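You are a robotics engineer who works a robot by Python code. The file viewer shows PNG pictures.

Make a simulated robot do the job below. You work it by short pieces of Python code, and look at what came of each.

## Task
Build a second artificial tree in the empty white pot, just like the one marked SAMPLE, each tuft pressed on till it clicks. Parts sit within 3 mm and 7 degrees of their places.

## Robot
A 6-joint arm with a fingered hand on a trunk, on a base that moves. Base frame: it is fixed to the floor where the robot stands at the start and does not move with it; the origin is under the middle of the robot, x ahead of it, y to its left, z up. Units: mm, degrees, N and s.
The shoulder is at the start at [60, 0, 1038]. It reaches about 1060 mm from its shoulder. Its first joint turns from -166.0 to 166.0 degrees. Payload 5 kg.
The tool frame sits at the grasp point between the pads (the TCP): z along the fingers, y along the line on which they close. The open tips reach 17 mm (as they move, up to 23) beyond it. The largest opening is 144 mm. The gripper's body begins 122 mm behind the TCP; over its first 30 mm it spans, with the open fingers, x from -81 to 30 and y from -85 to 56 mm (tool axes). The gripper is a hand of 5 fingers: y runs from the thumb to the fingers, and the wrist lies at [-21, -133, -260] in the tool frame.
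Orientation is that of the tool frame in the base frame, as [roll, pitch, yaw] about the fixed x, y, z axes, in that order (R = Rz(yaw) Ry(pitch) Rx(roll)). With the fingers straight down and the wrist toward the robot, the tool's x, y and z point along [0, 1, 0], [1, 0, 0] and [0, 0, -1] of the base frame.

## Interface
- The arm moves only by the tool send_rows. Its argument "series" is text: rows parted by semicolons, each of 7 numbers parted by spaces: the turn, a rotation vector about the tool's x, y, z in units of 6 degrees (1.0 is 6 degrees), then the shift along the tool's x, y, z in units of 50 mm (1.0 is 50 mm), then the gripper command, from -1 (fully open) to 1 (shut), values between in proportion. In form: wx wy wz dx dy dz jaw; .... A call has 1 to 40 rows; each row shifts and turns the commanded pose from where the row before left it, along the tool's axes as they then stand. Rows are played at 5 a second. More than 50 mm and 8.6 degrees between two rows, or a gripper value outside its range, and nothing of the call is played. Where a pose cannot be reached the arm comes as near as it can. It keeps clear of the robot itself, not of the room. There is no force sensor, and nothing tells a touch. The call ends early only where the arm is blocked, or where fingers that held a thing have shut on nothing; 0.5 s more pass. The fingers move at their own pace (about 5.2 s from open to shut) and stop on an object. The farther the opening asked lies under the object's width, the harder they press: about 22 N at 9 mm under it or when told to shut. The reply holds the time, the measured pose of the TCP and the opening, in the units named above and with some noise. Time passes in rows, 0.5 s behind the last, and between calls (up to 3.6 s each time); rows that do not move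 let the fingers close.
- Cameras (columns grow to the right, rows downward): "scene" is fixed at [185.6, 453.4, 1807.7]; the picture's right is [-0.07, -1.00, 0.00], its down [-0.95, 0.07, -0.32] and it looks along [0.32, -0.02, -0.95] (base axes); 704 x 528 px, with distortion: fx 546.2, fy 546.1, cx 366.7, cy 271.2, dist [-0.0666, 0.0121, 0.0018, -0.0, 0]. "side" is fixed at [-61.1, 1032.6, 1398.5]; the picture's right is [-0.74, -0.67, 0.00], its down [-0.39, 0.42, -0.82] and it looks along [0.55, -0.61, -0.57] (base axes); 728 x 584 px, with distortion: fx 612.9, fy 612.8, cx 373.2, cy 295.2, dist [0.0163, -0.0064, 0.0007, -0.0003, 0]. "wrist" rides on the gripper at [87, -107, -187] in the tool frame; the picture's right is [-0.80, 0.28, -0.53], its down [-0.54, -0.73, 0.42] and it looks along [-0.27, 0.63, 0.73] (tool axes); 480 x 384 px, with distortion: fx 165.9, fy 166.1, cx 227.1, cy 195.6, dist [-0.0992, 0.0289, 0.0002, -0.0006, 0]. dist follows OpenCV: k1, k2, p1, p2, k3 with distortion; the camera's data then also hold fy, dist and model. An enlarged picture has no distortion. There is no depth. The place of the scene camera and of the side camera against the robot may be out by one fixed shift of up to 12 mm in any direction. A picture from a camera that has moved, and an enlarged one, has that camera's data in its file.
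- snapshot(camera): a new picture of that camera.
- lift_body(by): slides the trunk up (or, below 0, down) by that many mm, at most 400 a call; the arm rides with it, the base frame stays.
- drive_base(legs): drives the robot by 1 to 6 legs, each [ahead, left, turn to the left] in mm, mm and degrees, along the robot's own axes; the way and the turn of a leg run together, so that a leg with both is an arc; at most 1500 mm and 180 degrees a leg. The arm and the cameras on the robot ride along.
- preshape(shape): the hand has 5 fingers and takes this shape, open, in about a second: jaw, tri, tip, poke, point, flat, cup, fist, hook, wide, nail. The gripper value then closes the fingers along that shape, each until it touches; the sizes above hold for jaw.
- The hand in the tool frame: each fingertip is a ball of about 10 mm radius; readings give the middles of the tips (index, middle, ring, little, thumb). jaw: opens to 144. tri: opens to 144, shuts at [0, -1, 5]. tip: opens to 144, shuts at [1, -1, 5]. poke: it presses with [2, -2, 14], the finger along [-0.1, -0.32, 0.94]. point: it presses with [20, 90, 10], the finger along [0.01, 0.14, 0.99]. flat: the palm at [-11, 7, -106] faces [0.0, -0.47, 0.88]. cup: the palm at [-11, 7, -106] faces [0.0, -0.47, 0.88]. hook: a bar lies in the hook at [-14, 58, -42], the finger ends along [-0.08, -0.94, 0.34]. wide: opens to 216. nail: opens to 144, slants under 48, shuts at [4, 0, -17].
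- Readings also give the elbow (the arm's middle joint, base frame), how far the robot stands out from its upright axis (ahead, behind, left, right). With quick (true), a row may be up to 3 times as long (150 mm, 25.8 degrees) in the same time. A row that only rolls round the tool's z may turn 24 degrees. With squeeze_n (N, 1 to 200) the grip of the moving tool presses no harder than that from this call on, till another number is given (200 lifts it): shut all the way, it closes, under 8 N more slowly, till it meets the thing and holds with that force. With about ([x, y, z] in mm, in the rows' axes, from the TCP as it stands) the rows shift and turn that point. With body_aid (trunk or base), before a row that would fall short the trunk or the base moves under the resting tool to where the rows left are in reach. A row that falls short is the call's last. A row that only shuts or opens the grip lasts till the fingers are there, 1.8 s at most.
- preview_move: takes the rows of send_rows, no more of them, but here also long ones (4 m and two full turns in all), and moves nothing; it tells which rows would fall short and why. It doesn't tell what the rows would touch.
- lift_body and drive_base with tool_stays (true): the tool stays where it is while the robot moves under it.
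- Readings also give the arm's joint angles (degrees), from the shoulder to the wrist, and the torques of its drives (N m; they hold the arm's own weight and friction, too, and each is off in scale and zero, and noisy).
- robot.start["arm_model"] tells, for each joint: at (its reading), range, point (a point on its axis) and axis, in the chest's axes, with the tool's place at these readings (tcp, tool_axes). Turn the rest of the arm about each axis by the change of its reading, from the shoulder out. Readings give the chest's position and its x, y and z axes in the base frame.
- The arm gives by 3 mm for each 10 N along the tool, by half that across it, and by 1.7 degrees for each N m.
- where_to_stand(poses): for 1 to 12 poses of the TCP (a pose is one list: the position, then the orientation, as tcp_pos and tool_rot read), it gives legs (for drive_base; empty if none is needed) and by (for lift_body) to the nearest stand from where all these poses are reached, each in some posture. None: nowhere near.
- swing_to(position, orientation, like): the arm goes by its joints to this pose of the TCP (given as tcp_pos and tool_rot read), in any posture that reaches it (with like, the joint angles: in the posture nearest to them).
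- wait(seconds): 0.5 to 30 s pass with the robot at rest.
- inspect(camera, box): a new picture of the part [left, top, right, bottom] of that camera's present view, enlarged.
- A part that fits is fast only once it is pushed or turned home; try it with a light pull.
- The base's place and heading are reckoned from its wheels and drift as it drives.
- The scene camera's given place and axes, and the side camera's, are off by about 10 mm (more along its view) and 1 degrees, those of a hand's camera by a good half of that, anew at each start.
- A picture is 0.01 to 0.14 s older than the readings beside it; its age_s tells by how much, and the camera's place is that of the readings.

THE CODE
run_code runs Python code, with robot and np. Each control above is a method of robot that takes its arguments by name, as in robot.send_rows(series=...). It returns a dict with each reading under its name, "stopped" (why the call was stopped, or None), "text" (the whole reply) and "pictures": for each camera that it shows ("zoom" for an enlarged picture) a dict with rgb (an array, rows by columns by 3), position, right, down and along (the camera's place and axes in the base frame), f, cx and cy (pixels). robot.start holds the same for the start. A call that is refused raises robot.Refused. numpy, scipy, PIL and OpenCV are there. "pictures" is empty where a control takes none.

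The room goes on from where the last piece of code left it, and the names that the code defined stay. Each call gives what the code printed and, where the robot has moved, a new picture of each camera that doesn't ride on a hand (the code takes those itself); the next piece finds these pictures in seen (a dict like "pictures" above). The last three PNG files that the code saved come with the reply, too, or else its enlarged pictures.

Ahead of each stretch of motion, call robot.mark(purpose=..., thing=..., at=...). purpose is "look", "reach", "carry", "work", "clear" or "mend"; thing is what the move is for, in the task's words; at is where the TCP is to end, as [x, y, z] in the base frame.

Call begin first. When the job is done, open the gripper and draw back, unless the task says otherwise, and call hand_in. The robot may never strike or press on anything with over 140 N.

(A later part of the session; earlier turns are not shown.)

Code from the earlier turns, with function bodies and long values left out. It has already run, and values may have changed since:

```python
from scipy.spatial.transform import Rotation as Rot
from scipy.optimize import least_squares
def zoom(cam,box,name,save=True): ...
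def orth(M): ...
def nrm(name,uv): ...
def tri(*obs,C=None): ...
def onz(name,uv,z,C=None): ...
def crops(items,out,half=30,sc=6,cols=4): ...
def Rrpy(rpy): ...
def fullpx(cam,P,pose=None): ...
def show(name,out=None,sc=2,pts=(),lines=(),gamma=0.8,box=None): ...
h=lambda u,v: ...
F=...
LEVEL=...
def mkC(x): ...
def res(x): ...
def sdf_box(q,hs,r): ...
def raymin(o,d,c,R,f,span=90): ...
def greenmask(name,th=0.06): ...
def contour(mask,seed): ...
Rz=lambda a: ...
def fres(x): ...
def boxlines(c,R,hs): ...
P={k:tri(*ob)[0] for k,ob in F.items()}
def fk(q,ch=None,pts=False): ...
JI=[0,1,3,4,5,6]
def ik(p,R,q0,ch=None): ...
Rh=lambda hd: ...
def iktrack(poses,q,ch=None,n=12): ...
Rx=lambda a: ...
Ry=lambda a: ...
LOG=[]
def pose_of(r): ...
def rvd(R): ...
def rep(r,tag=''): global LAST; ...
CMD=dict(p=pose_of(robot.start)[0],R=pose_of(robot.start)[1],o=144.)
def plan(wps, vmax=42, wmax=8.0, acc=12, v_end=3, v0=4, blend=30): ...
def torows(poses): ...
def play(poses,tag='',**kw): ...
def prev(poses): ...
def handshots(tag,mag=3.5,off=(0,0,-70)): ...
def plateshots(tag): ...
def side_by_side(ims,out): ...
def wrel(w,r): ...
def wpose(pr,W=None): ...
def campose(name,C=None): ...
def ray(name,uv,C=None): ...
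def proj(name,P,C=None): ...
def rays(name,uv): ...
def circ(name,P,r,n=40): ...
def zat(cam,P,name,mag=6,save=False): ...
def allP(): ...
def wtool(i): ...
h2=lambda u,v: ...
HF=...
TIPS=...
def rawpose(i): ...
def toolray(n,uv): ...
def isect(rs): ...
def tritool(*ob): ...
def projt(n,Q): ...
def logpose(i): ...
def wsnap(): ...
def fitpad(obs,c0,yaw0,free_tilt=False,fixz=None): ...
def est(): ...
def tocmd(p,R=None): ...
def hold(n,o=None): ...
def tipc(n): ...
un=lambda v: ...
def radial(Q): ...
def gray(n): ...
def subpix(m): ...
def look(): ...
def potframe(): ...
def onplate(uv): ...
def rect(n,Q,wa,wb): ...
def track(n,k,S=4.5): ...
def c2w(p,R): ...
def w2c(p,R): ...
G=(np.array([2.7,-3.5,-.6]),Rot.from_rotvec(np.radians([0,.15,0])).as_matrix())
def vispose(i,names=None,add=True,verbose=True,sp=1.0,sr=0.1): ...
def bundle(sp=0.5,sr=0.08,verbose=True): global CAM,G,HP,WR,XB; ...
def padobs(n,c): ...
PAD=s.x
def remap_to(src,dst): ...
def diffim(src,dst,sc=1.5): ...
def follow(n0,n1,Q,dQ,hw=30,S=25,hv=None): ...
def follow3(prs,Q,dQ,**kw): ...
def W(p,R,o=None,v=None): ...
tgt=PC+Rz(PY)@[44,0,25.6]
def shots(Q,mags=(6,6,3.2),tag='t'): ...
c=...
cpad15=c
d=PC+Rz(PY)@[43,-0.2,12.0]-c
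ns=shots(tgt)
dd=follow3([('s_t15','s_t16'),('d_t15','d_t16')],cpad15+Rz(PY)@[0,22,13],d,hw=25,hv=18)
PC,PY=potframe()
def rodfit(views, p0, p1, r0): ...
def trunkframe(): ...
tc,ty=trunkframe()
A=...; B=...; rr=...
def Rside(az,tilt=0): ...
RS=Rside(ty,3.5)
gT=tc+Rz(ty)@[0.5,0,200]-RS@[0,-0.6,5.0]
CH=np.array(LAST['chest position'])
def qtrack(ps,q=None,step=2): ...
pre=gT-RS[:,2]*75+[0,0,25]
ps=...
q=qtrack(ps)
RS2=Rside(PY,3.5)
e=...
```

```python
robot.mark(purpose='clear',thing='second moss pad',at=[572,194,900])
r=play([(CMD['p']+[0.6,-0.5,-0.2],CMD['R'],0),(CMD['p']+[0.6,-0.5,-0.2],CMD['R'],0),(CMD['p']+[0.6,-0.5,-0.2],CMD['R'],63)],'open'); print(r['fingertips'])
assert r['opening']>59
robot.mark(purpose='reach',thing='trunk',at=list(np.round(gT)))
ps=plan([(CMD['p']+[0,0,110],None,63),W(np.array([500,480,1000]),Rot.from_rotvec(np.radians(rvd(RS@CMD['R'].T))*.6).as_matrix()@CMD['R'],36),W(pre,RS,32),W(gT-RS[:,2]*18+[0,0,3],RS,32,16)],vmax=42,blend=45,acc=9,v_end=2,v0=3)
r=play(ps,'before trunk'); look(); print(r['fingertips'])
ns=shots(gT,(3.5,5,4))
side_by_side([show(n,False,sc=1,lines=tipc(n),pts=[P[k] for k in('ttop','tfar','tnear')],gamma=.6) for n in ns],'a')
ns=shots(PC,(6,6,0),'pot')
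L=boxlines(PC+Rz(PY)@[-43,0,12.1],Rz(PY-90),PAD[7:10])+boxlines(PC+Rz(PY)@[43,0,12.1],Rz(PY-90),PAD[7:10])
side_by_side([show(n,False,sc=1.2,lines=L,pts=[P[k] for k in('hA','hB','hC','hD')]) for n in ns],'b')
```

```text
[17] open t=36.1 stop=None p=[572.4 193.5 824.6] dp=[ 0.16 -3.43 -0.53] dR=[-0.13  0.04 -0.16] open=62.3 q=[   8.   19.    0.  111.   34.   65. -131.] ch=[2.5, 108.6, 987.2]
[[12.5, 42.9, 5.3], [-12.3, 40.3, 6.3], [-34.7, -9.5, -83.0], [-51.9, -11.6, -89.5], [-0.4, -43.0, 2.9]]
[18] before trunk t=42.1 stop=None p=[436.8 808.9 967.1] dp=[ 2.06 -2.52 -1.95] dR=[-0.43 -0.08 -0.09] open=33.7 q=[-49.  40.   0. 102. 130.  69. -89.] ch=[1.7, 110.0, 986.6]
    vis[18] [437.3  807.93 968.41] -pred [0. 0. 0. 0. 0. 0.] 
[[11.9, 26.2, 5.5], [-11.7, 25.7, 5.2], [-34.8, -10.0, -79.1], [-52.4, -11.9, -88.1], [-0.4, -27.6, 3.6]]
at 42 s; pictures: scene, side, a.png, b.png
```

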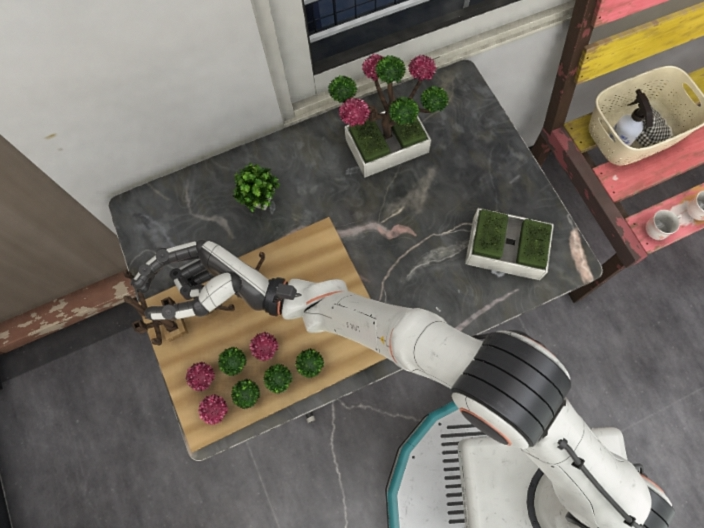

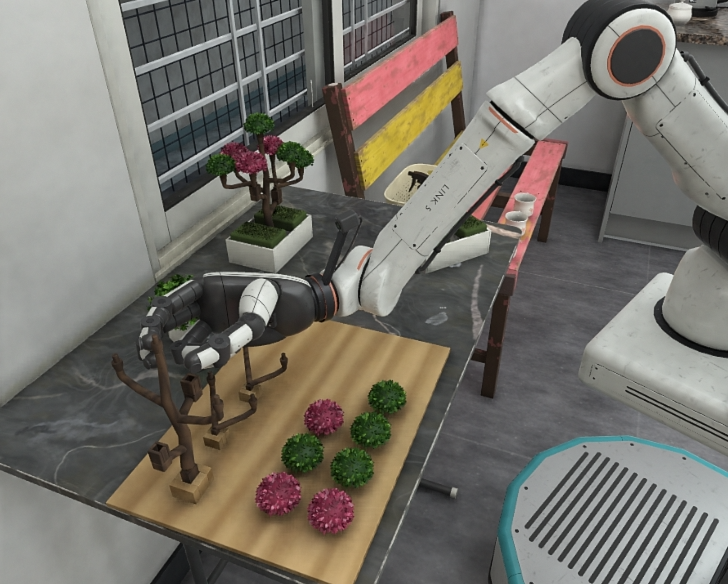

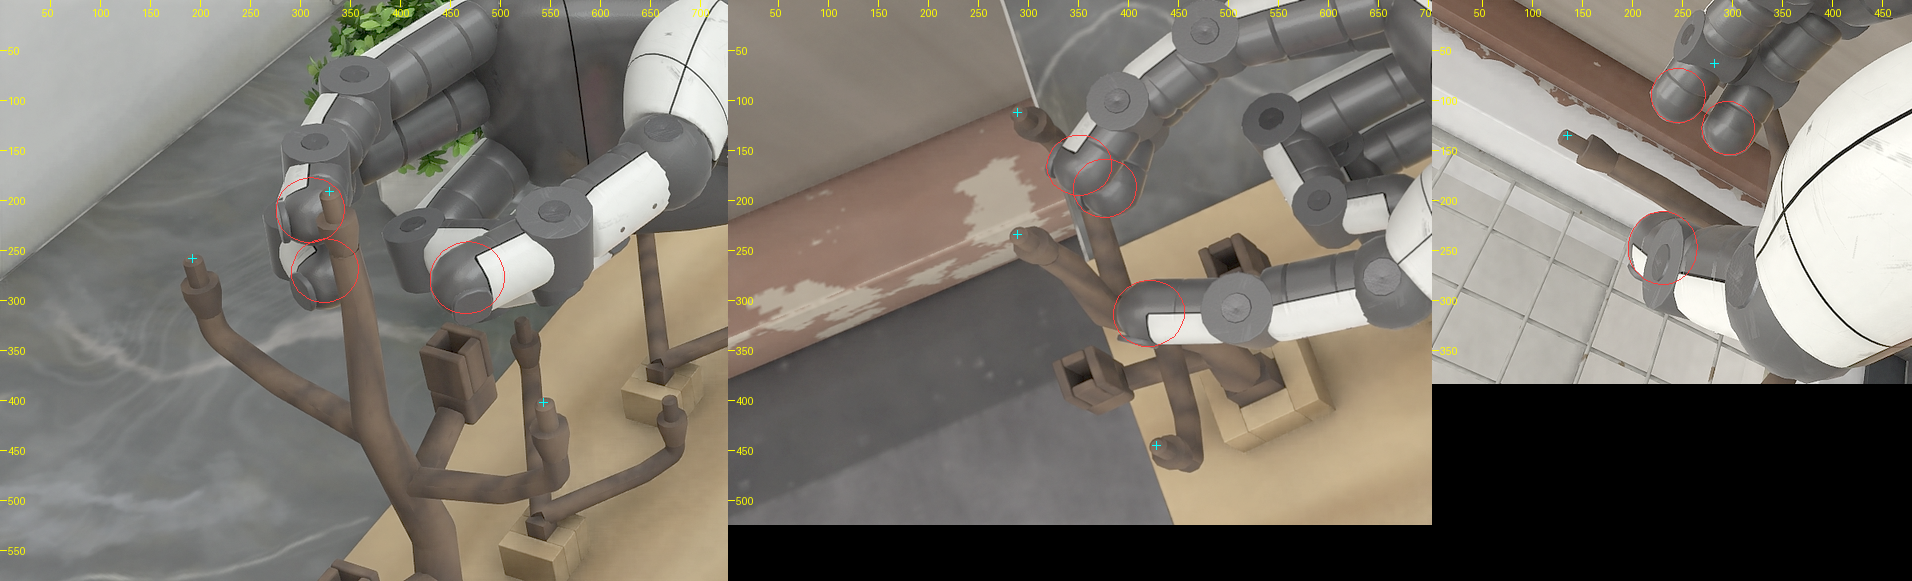

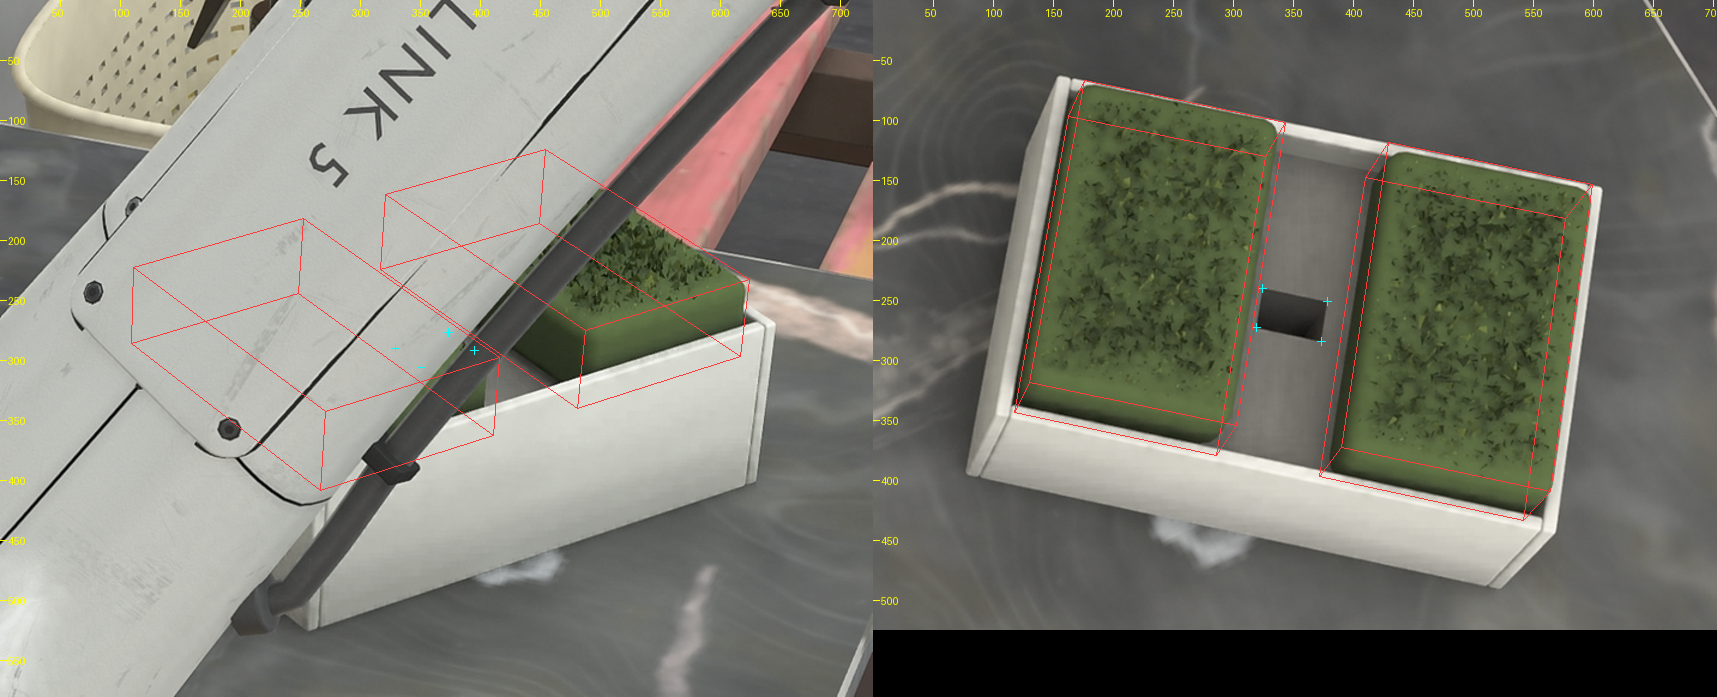

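```python
p,R=logpose(18)
zat('scene',p+R@HP['x1'],'s_x18',6); zat('side',p+R@HP['x1'],'d_x18',6); zat('wrist',P['ttop'],'w_top18',6); zat('wrist',P['tnear'],'w_near18',6)
crops([('s_x18',projt('s_x18',HP['x1']),[projt('s_x18',HP['x2'])]),('d_x18',projt('d_x18',HP['x1']),[projt('d_x18',HP['x2'])]),('w_top18',proj('w_top18',P['ttop'])),('w_near18',proj('w_near18',P['tnear']))],'a')
print(projt('s_x18',HP['x1']),projt('s_x18',HP['x2']),projt('d_x18',HP['x1']),proj('w_top18',P['ttop']),proj('w_near18',P['tnear']))
side_by_side([show('s_t18',False,sc=3.5,lines=tipc('s_t18'),gamma=.6,box=(280,120,500,360)),show('d_t18',False,sc=3.5,lines=tipc('d_t18'),gamma=.6,box=(260,120,540,360))],'b')
for sg in(-1,1):
    cc=PC+Rz(PY)@[sg*43,0,12.1]; c,_=fitpad([padobs('s_pot18',cc)],cc,PY-90,fixz=PC[2]+12.1); print((c-PC)@Rz(PY))
```

```text
[355.89 264.3 ] [350.57 274.75] [363.41 291.48] [243.75 187.28] [240.87 186.06]
pad [548.52 108.26 810.42 -16.56   0.     0.  ] med 0.17 inl 282 287
[-44.51  -0.5   12.1 ]
pad [574.32 192.91 810.73 -16.41   0.     0.  ] med 0.13 inl 283 283
[43.98 -1.2  12.1 ]
at 42 s; pictures: a.png, b.png
```

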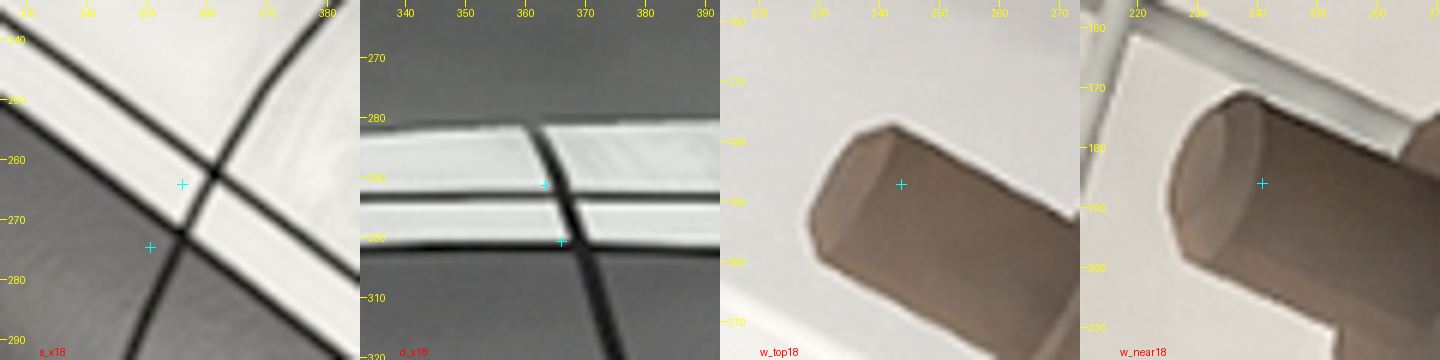

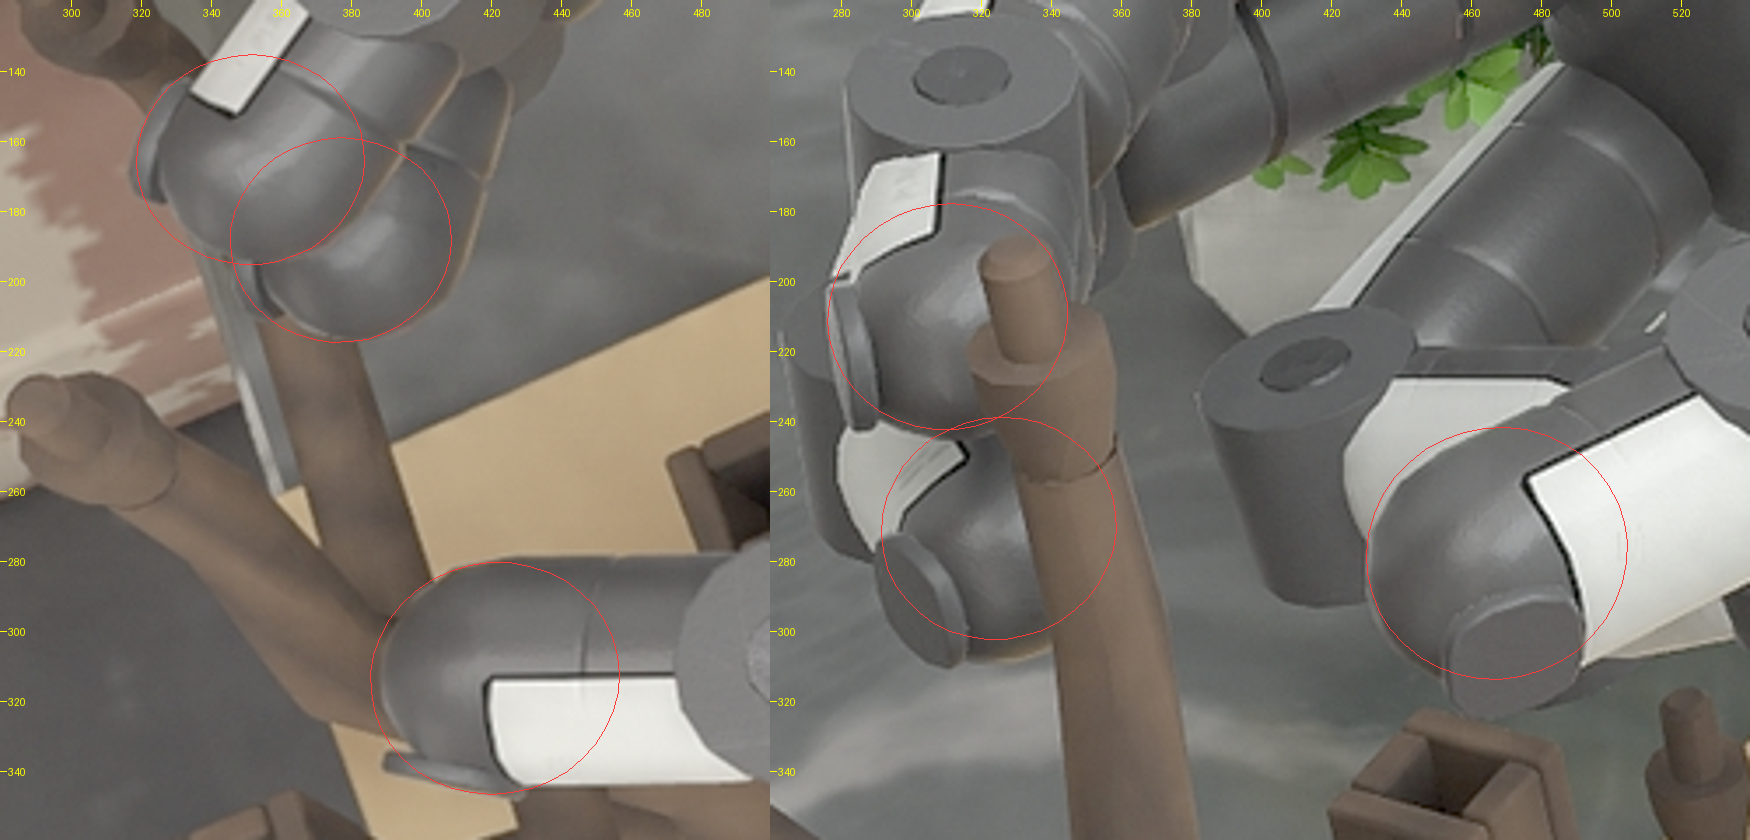

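```python
HF['x1']+=[('s_x18',(361.3,262.2)),('d_x18',(366.5,293.0))]; HF['x2']+=[('s_x18',(355.9,272.5)),('d_x18',(369.0,301.3))]
F['ttop'].append(('w_top18',(232.3,185.6))); F['tnear'].append(('w_near18',(230.2,183.5)))
TIPS+=[('s_t18',4,(424,311.5)),('s_t18',0,(354.5,164.5)),('s_t18',1,(380,187))]
bundle(sp=0.7); PC,PY=potframe(); tc,ty=trunkframe(); print(PC,PY,tc,ty)
def relmove(p,R=None):
    pe,Re=logpose(len(LOG)-1)
    return CMD['p']+G[1].T@(np.asarray(p,float)-pe),(CMD['R'] if R is None else CMD['R']@Re.T@R)
RS=Rside(ty,3.5); gT=tc+Rz(ty)@[0.5,0,200]-RS@[0,-0.6,4.7]
pt,Rt=relmove(gT,RS)
r=play(plan([(pt,Rt,20)],vmax=7,wmax=2,acc=3,v0=3,v_end=1.5),'at trunk'); print(r['fingertips'])
LOG[-1]['pose']=(gT,RS)
ns=shots(gT,(6,6,6))
side_by_side([show(n,False,sc=1,lines=tipc(n),pts=[P[k] for k in('ttop','tfar','tnear')],gamma=.6) for n in ns],'a')
```

```text
[('q1', 'd_pl9', 2.5), ('q1', 'd_pl15', 2.2), ('smD', 's_smp_pot', 2.1), ('q1', 's_pl7', 1.9), ('potDb', 'd_pot', 1.9), (0, 'd_tips3', 1.8), ('potD', 's_pot', 1.6), ('potD', 'd_pot', 1.6), (0, 'w_tips3', 1.6), ('q1', 's_pl8', 1.6)]
cost 82.0 n 624 [-4.2   0.15 10.94  0.52  0.15  0.59 -2.7   2.58 -1.81 -0.06 -0.02  0.59 -5.65  2.    4.83 -0.73  6.25  4.03  0.25  0.14 -0.13 -0.03 -0.06  0.  ]
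2 [-1.1   0.32  0.12 -0.01 -0.06 -0.01]
3 [ 0.27  0.38  0.7   0.06  0.03 -0.05]
7 [ 0.66 -0.26  0.47 -0.01  0.05  0.06]
8 [ 0.52 -0.37  0.92  0.02  0.02  0.02]
9 [ 1.11 -0.33 -0.6   0.02  0.08  0.01]
10 [-0.4   0.49 -0.29 -0.03 -0.01  0.02]
11 [-0.07  0.68  0.52 -0.05  0.01  0.02]
13 [-0.19 -0.18 -0.76  0.01 -0.02 -0.05]
14 [-0.37 -0.5  -0.15  0.02 -0.02 -0.05]
15 [-0.07 -0.29 -0.29  0.11 -0.05 -0.02]
16 [-0.88  0.    0.16 -0.01 -0.03  0.  ]
18 [ 0.55  0.12 -0.84 -0.09 -0.05  0.06]
[560.33 150.79 799.17] 73.4778894355268 [427.97 828.88 767.48] 112.52819796129654
[19] at trunk t=43.4 stop=None p=[427.1 826.5 967.9] dp=[ 0.1  -2.07 -0.95] dR=[-0.01 -0.11  0.13] open=19.5 q=[-51.  41.   0. 101. 132.  69. -89.] ch=[1.7, 110.2, 986.5]
[[11.8, 18.9, 5.4], [-12.0, 19.3, 5.0], [-34.6, -9.2, -79.1], [-50.6, -11.4, -88.3], [-0.1, -19.6, 3.7]]
at 43 s; pictures: scene, side, a.png
```

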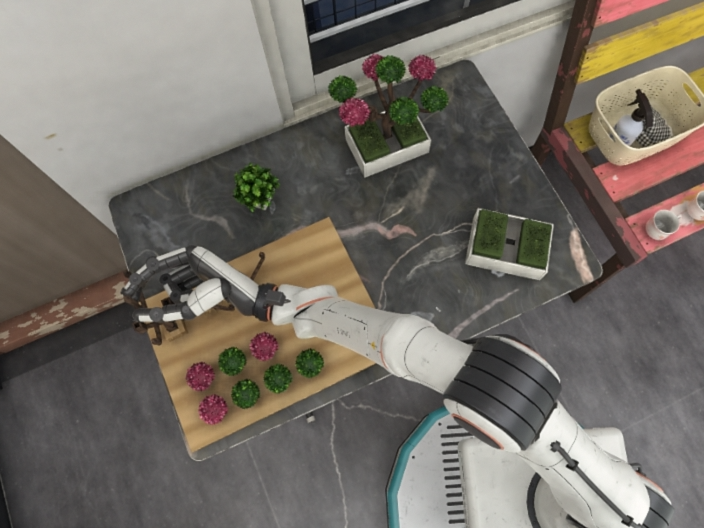

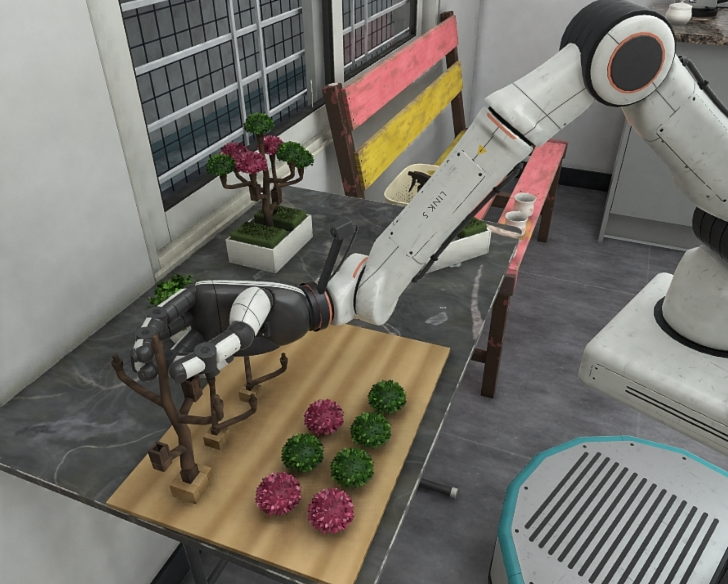

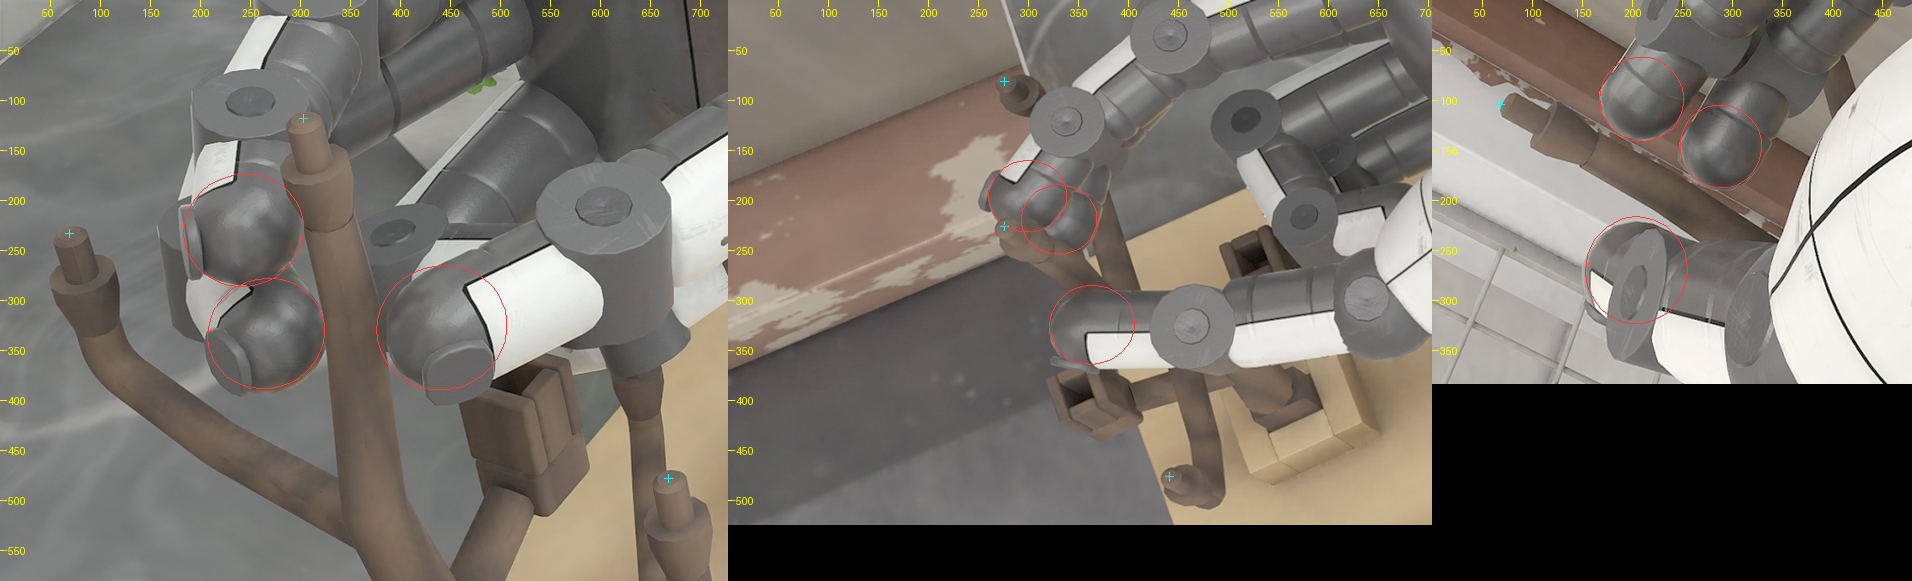

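```python
r=play(hold(2,0),'grip trunk',squeeze_n=20); print(r['fingertips'])
LOG[-1]['pose']=(gT,RS)
ns=shots(gT,(6,6,6))
side_by_side([show(n,False,sc=1,lines=tipc(n),pts=[P[k] for k in('ttop','tfar','tnear')],gamma=.6) for n in ns],'a')
```

```text
[20] grip trunk t=45.1 stop=None p=[427.2 826.3 968. ] dp=[ 0.2  -2.27 -0.85] dR=[-0.1  -0.15  0.13] open=4.3 q=[-51.  41.   0. 101. 132.  68. -89.] ch=[1.7, 110.1, 986.5]
[[13.0, 11.6, 4.6], [-12.9, 10.3, 5.5], [-34.5, -9.5, -89.3], [-51.2, -10.4, -97.1], [0.5, -14.0, 4.5]]
at 45 s; pictures: scene, side, a.png
```

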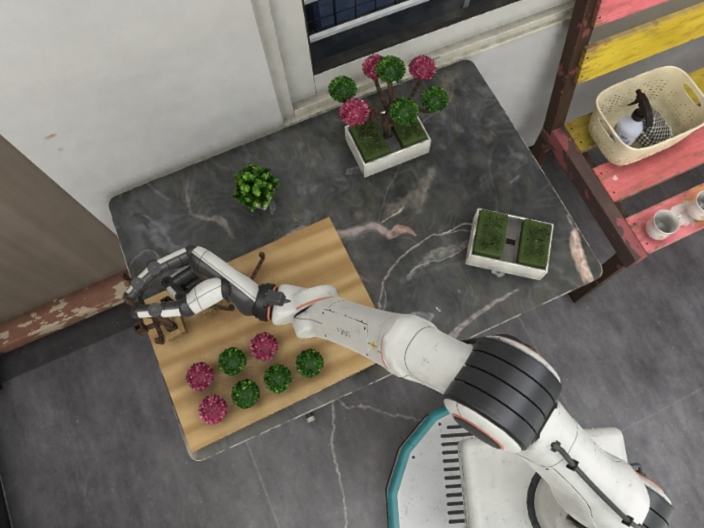

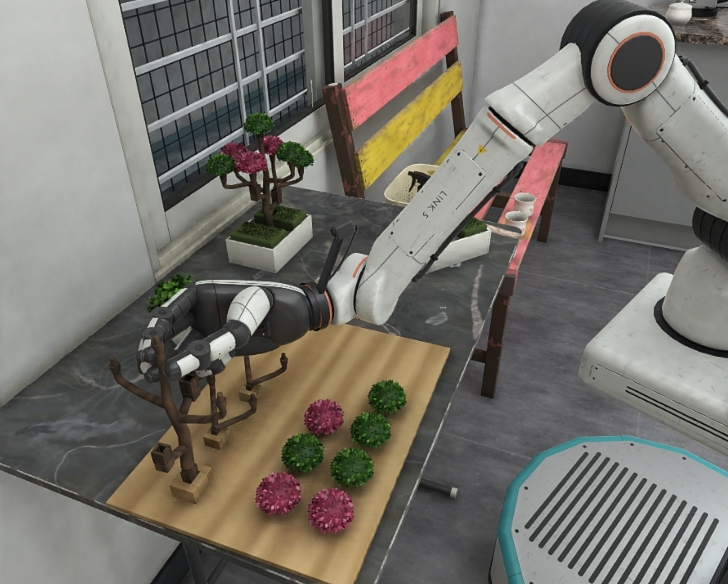

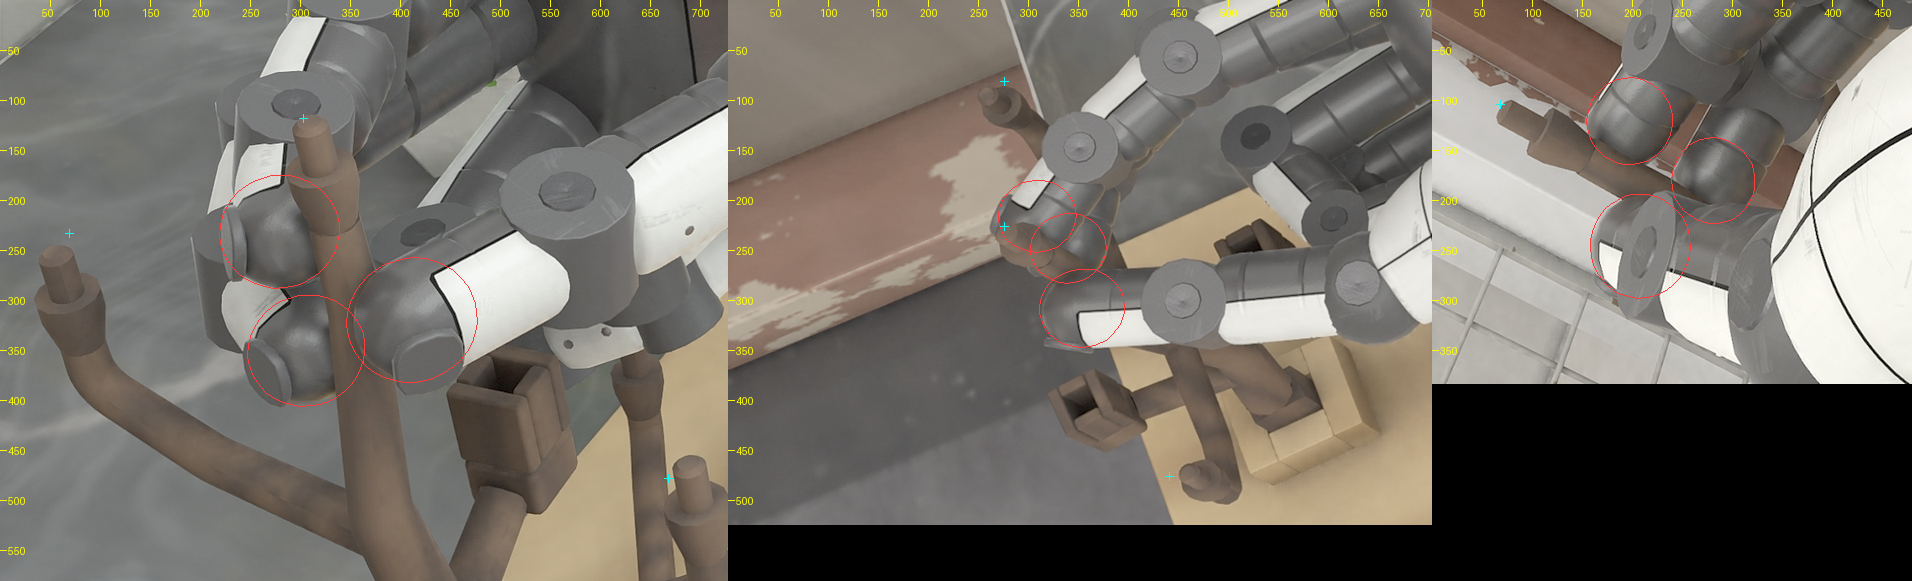

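```python
robot.mark(purpose='carry',thing='trunk',at=list(np.round(PC+[0,0,175])))
r=play(plan([(CMD['p']+[0,0,26],None,0,6),(CMD['p']+[0,0,75],None,0,16)],vmax=16,acc=5,v0=2,v_end=3),'lift trunk'); print(r['fingertips'])
LOG[-1]['pose']=(gT+[0,0,75],RS)
ns=shots(gT+[0,0,50],(4,5,6))
side_by_side([show(n,False,sc=1.25,pts=[P[k]+[0,0,75] for k in('ttop','tfar','tnear')],gamma=.6) for n in ns[:2]],'a')
ns=shots(tc+[0,0,95],(6,6,0),'b')
side_by_side([show(n,False,sc=1.25,pts=[tc+[0,0,75]],gamma=.6) for n in ns],'b')
```

```text
[21] lift trunk t=47.5 stop=None p=[ 427.2  826.8 1042.1] dp=[ 0.2  -1.77 -1.75] dR=[-0.1  -0.15  0.13] open=4.2 q=[-51.  33.   0. 101. 132.  60. -82.] ch=[1.6, 110.1, 986.5]
[[13.0, 11.6, 4.6], [-13.0, 11.5, 6.4], [-35.0, -7.0, -92.9], [-52.0, -7.5, -99.9], [0.5, -14.0, 4.5]]
at 48 s; pictures: scene, side, a.png, b.png
```

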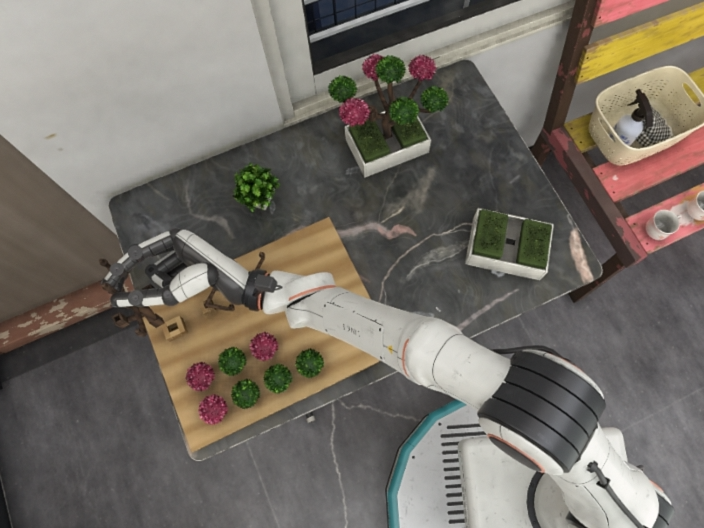

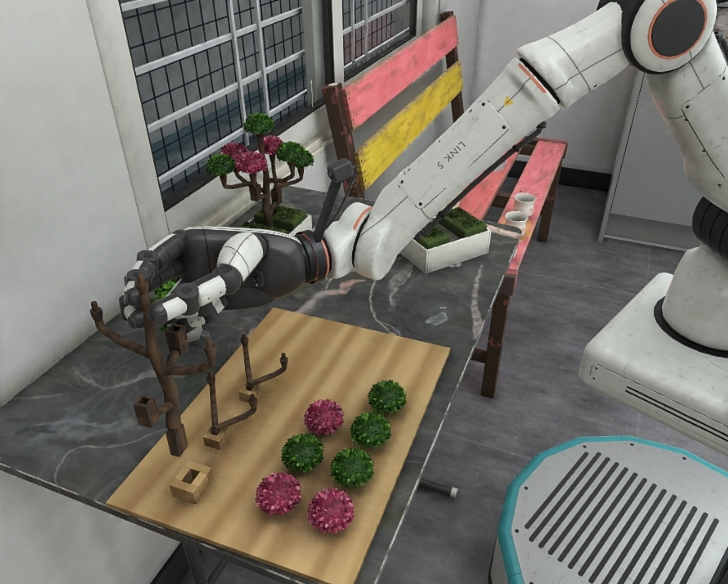

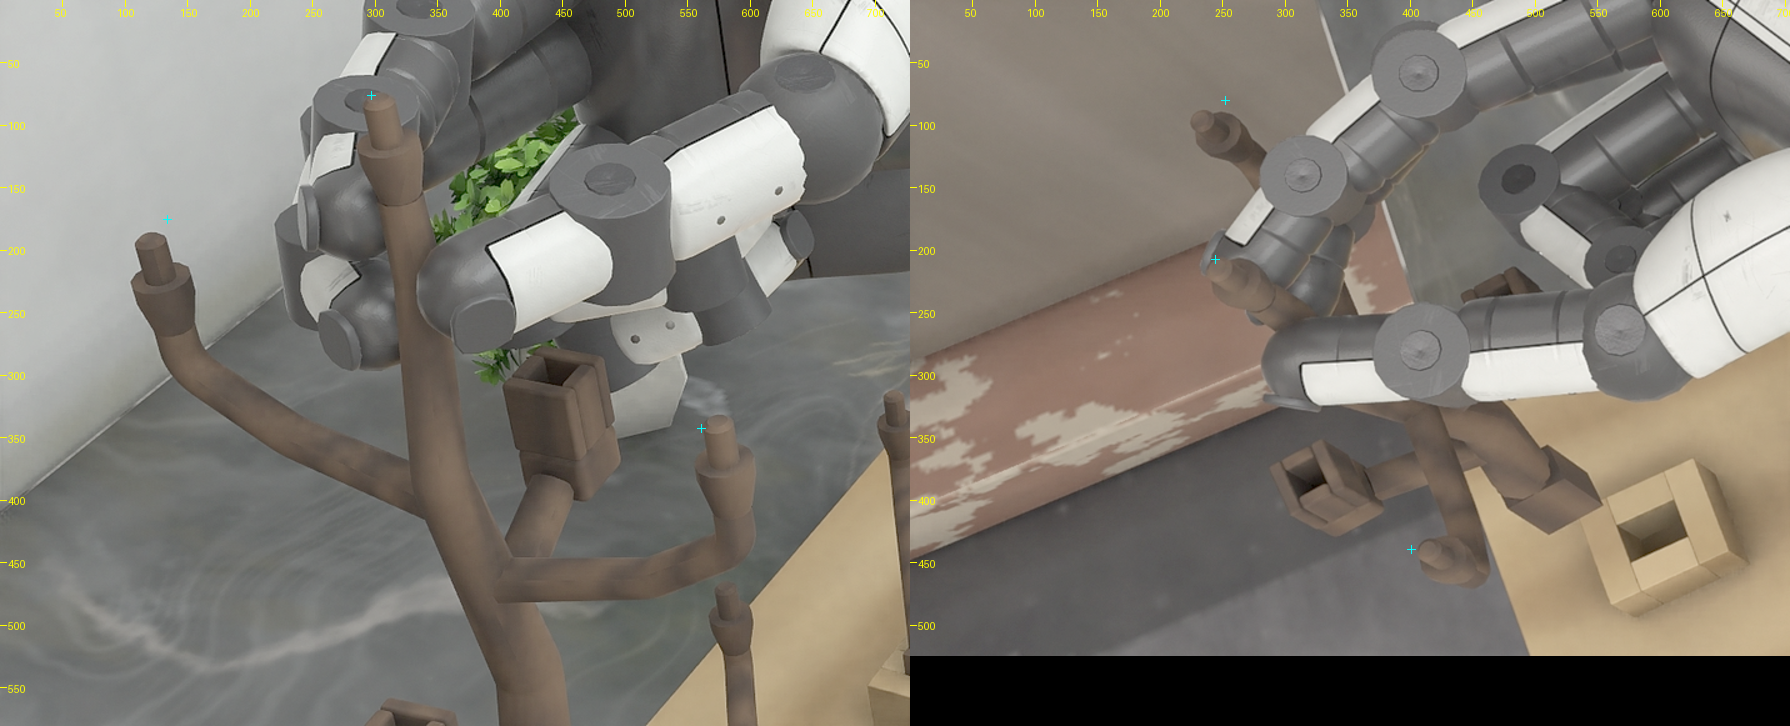

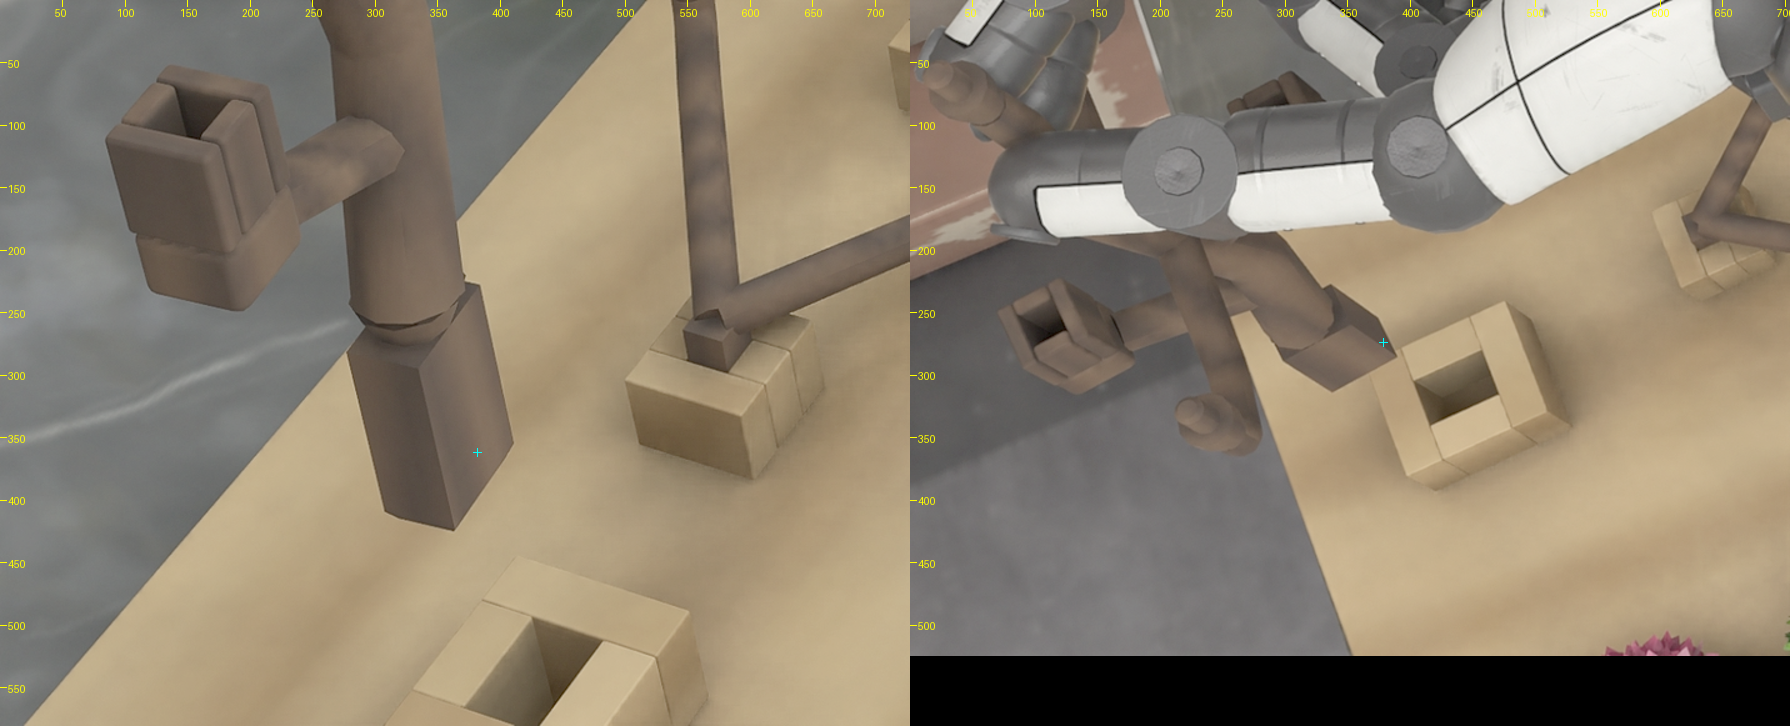

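```python
def k_(sc,off=0): return lambda u,v:((u-off+.5)/sc-.5,(v+.5)/sc-.5)
a=k_(1.25);b=k_(1.25,910)
TM={k:(P[k]-tc)@Rz(ty) for k in('ttop','tfar','tnear')}
def fitpose(model,obs,c0,R0,prior=None):
    def get(x): return c0+x[:3],Rot.from_rotvec(np.radians(x[3:6])).as_matrix()@R0
    def f(x):
        c,R=get(x); return np.concatenate([proj(n,c+R@model[k])-uv for k,n,uv in obs]+[x[3:6]*(prior or 1e-3)])
    s=least_squares(f,np.zeros(6),loss='soft_l1'); print('  res',' '.join('%s:%.1f'%(o[1][0]+o[0],e) for o,e in zip(obs,np.linalg.norm(s.fun[:-3].reshape(-1,2),axis=1)))); return get(s.x)
obs=[('ttop','d_t21',a(379,101)),('tfar','d_t21',a(150,241)),('tnear','d_t21',a(718,424)),('ttop','s_t21',b(1222,270)),('tfar','s_t21',b(1203,122)),('tnear','s_t21',b(1431,551))]
ten=[('tFL','d_b21',a(346,351)),('tNL','d_b21',a(418,368)),('tNR','d_b21',a(479,284)),('bFL','d_b21',a(385,512)),('bNL','d_b21',a(454,531)),('bNR','d_b21',a(514,443)),
('tNL','s_b21',b(1282,360)),('tNR','s_b21',b(1352,323)),('tFR','s_b21',b(1331,285)),('bNL','s_b21',b(1332,392)),('bNR','s_b21',b(1397,356)),('bFR','s_b21',b(1379,319))]
def tenon(hx,hy,zt,zb): return {t+n:np.array([sx*hx,sy*hy,z]) for t,z in(('t',zt),('b',zb)) for n,sx,sy in(('FL',1,-1),('NL',1,1),('NR',-1,1),('FR',-1,-1))}
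TM=dict(ttop=np.array([0,0,241.6]),tfar=np.array([0,-62,197.6]),tnear=np.array([0,62,177.6]))
def f(x):
    M={**TM,**tenon(*x[6:])};R=Rot.from_rotvec(np.radians(x[3:6])).as_matrix()@Rz(ty)
    return np.concatenate([proj(n,tc+[0,0,75]+x[:3]+R@M[k])-uv for k,n,uv in obs+ten])
s=least_squares(f,[0,0,0,0,0,0,9,6,37,3],loss='soft_l1'); print(s.x,np.round(np.linalg.norm(s.fun.reshape(-1,2),axis=1),1))
TM.update(tenon(*s.x[6:])); cT,RT=fitpose(TM,obs+ten,tc+[0,0,75],Rz(ty))
print('hole',[np.linalg.norm(P[a_]-P[b_]).round(2) for a_,b_ in(('hA','hB'),('hD','hC'),('hA','hD'),('hB','hC'))])
p,R=logpose(21); TH=(R.T@(cT-p),R.T@RT); print(TH[0])
def hand_for(c,Ro,H): R=Ro@H[1].T; return np.asarray(c,float)-R@H[0],R
ph,Rh_=hand_for(PC+[0,0,33],Rz(PY),TH); print(ph,Rh_)
ps=plan([(CMD['p']+[8,-40,40],None),W(ph+[0,0,50],Rh_),W(ph,Rh_,None,12)],vmax=36,wmax=6,acc=6,blend=50,v0=3,v_end=1.5)
prev(ps); q=qtrack(ps,step=4)
```

```text
[-3.02  6.47 -0.38  1.75  0.2   5.15  9.1   5.93 37.29  2.26] [1.8 1.7 1.  2.2 2.2 1.9 1.3 0.2 1.  1.  1.3 0.6 0.5 1.5 2.1 0.8 0.5 2.1]
  res dttop:1.8 dtfar:1.7 dtnear:1.0 sttop:2.2 stfar:2.2 stnear:1.9 dtFL:1.3 dtNL:0.2 dtNR:1.0 dbFL:1.0 dbNL:1.3 dbNR:0.6 stNL:0.5 stNR:1.5 stFR:2.1 sbNL:0.8 sbNR:0.5 sbFR:2.1
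hole [np.float64(18.41), np.float64(18.5), np.float64(12.46), np.float64(12.47)]
[-200.41   -0.9    -0.91]
[ 560.52  144.96 1032.5 ] [[-0.    0.93  0.37]
 [-0.03 -0.37  0.93]
 [ 1.   -0.01  0.03]]
29 every row is in reach
fingertips at the last pose, as now bent (base frame): [[570.0, 147.0, 1045.0], [571.0, 149.0, 1019.0], [517.0, 64.0, 994.0], [514.0, 59.0, 977.0], [547.0, 156.0, 1032.0]]
0 [ 428.  824. 1048.] [-52.  33. 101. 133.  60. -82.] 0.0 dq 1.0 wrist [ 404.  535. 1011.]
4 [ 441.  759. 1084.] [-47.  23. 110. 129.  60. -79.] 0.0 dq 4.0 wrist [ 406.  471. 1047.]
8 [ 467.  622. 1084.] [-36.  10. 129. 128.  66. -84.] 0.0 dq 4.0 wrist [ 385.  343. 1049.]
12 [ 494.  483. 1083.] [-21.  -1. 141. 121.  70. -83.] 0.0 dq 4.0 wrist [ 367.  221. 1051.]
16 [ 520.  344. 1083.] [ -0.  -7. 147. 107.  76. -80.] 0.0 dq 5.0 wrist [ 352.  107. 1053.]
20 [ 546.  209. 1083.] [ 21.  -6. 146.  94.  83. -78.] 0.0 dq 5.0 wrist [ 341.    2. 1054.]
24 [ 558.  150. 1070.] [ 28.  -1. 144.  90.  87. -80.] 0.0 dq 2.0 wrist [ 339.  -42. 1042.]
28 [ 558.  148. 1033.] [ 29.   5. 144.  90.  91. -88.] 0.0 dq 1.0 wrist [ 338.  -43. 1005.]
at 48 s; pictures: scene, side
```

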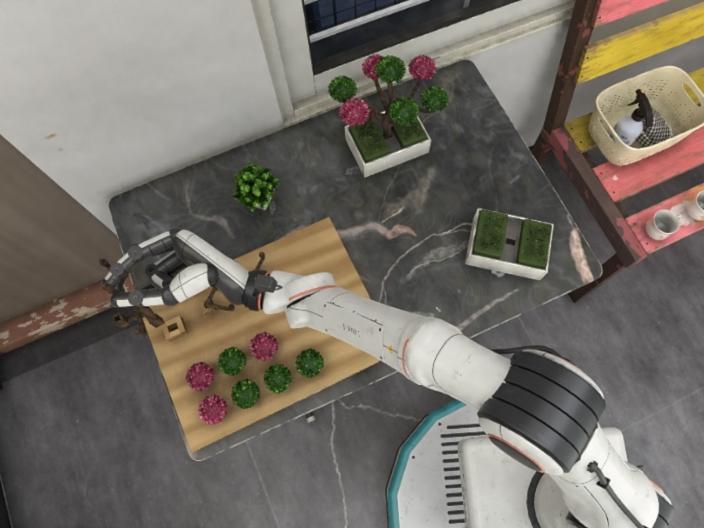

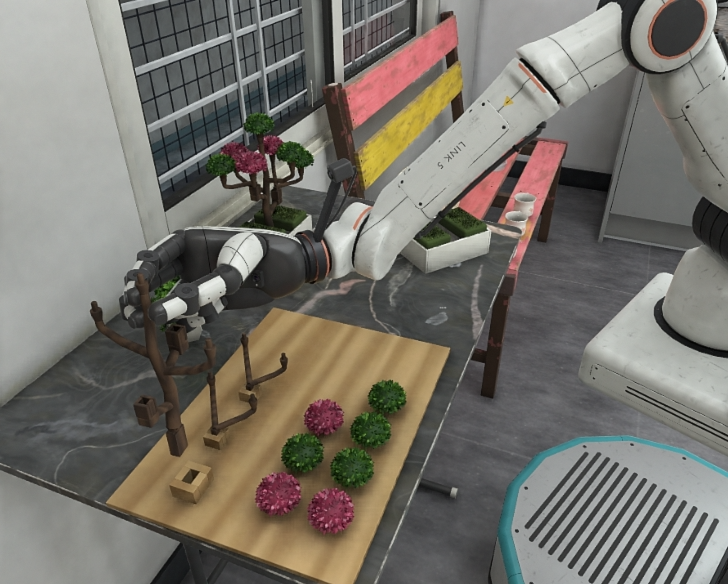

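```python
Rm=Rot.from_rotvec(np.radians(rvd(Rh_@R.T))*.55).as_matrix()@R
ps=plan([(CMD['p']+[14,-40,40],None),W(np.array([565,450,1082]),Rm),W(ph+[0,0,50],Rh_),W(ph,Rh_,None,12)],vmax=36,wmax=6,acc=6,blend=110,v0=3,v_end=1.5)
q=qtrack(ps,step=4)
r=play(ps,'trunk over pot'); print(r['fingertips'])
LOG[-1]['pose']=(ph,Rh_)
cT,RT=PC+[0,0,33],Rz(PY)
def trunkview(cT,RT):
    i=len(LOG)-1
    ns=shots(cT+[0,0,195],(6,5,0)); nb=shots(PC+[0,0,45],(6,6,0),'b')
    crops([(n,proj(n,cT+RT@TM[k])) for n in ns for k in('ttop','tfar','tnear')],'a',half=24,sc=6,cols=6)
    print({(n,k):np.round(proj(n,cT+RT@TM[k]),1).tolist() for n in ns for k in('ttop','tfar','tnear')})
    ims=[]
    for n in nb:
        u,v=np.round(proj(n,PC+[0,0,30])/10).astype(int)*10; print(n,u-90,v-110)
        ims.append(show(n,False,sc=5,box=(u-90,v-110,u+90,v+80),gamma=.55,pts=[cT+RT@TM[k] for k in TM if len(k)==3]+[P[k] for k in('hA','hB','hC','hD')]))
    side_by_side(ims,'b')
trunkview(cT,RT)
```

```text
0 [ 428.  825. 1048.] [-51.  33. 101. 133.  60. -82.] 0.0 dq 1.0 wrist [ 404.  535. 1011.]
4 [ 451.  760. 1084.] [-46.  24. 109. 128.  60. -78.] 0.0 dq 3.0 wrist [ 417.  472. 1047.]
8 [ 500.  627. 1083.] [-34.  14. 124. 126.  65. -82.] 0.0 dq 3.0 wrist [ 417.  348. 1049.]
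12 [ 544.  492. 1083.] [-19.   6. 133. 119.  70. -82.] 0.0 dq 4.0 wrist [ 416.  231. 1050.]
16 [ 561.  353. 1083.] [ -2.  -1. 141. 109.  75. -80.] 0.0 dq 5.0 wrist [ 392.  116. 1052.]
20 [ 559.  213. 1083.] [ 19.  -4. 144.  96.  82. -78.] 0.0 dq 5.0 wrist [ 354.    6. 1054.]
24 [ 558.  150. 1070.] [ 28.  -1. 144.  90.  87. -80.] 0.0 dq 2.0 wrist [ 339.  -42. 1042.]
28 [ 558.  148. 1033.] [ 29.   5. 144.  90.  91. -88.] 0.0 dq 1.0 wrist [ 338.  -43. 1005.]
[22] trunk over pot t=54.2 stop=None p=[ 558.3  145.8 1033.1] dp=[ 0.29 -2.57  0.23] dR=[-0.16 -0.03  0.28] open=3.4 q=[ 29.   6.   0. 143.  89.  91. -88.] ch=[0.9, 108.7, 987.6]
[[11.4, 11.0, 6.0], [-13.1, 11.1, 4.6], [-35.0, -6.4, -92.8], [-53.2, -7.9, -100.3], [0.5, -14.0, 4.5]]
{('d_t22', 'ttop'): [376.8, 132.9], ('d_t22', 'tfar'): [245.7, 223.0], ('d_t22', 'tnear'): [489.2, 411.7], ('s_t22', 'ttop'): [393.9, 197.5], ('s_t22', 'tfar'): [374.8, 100.5], ('s_t22', 'tnear'): [310.0, 453.3]}
d_b22 270 220
s_b22 250 170
at 54 s; pictures: scene, side, a.png, b.png
```

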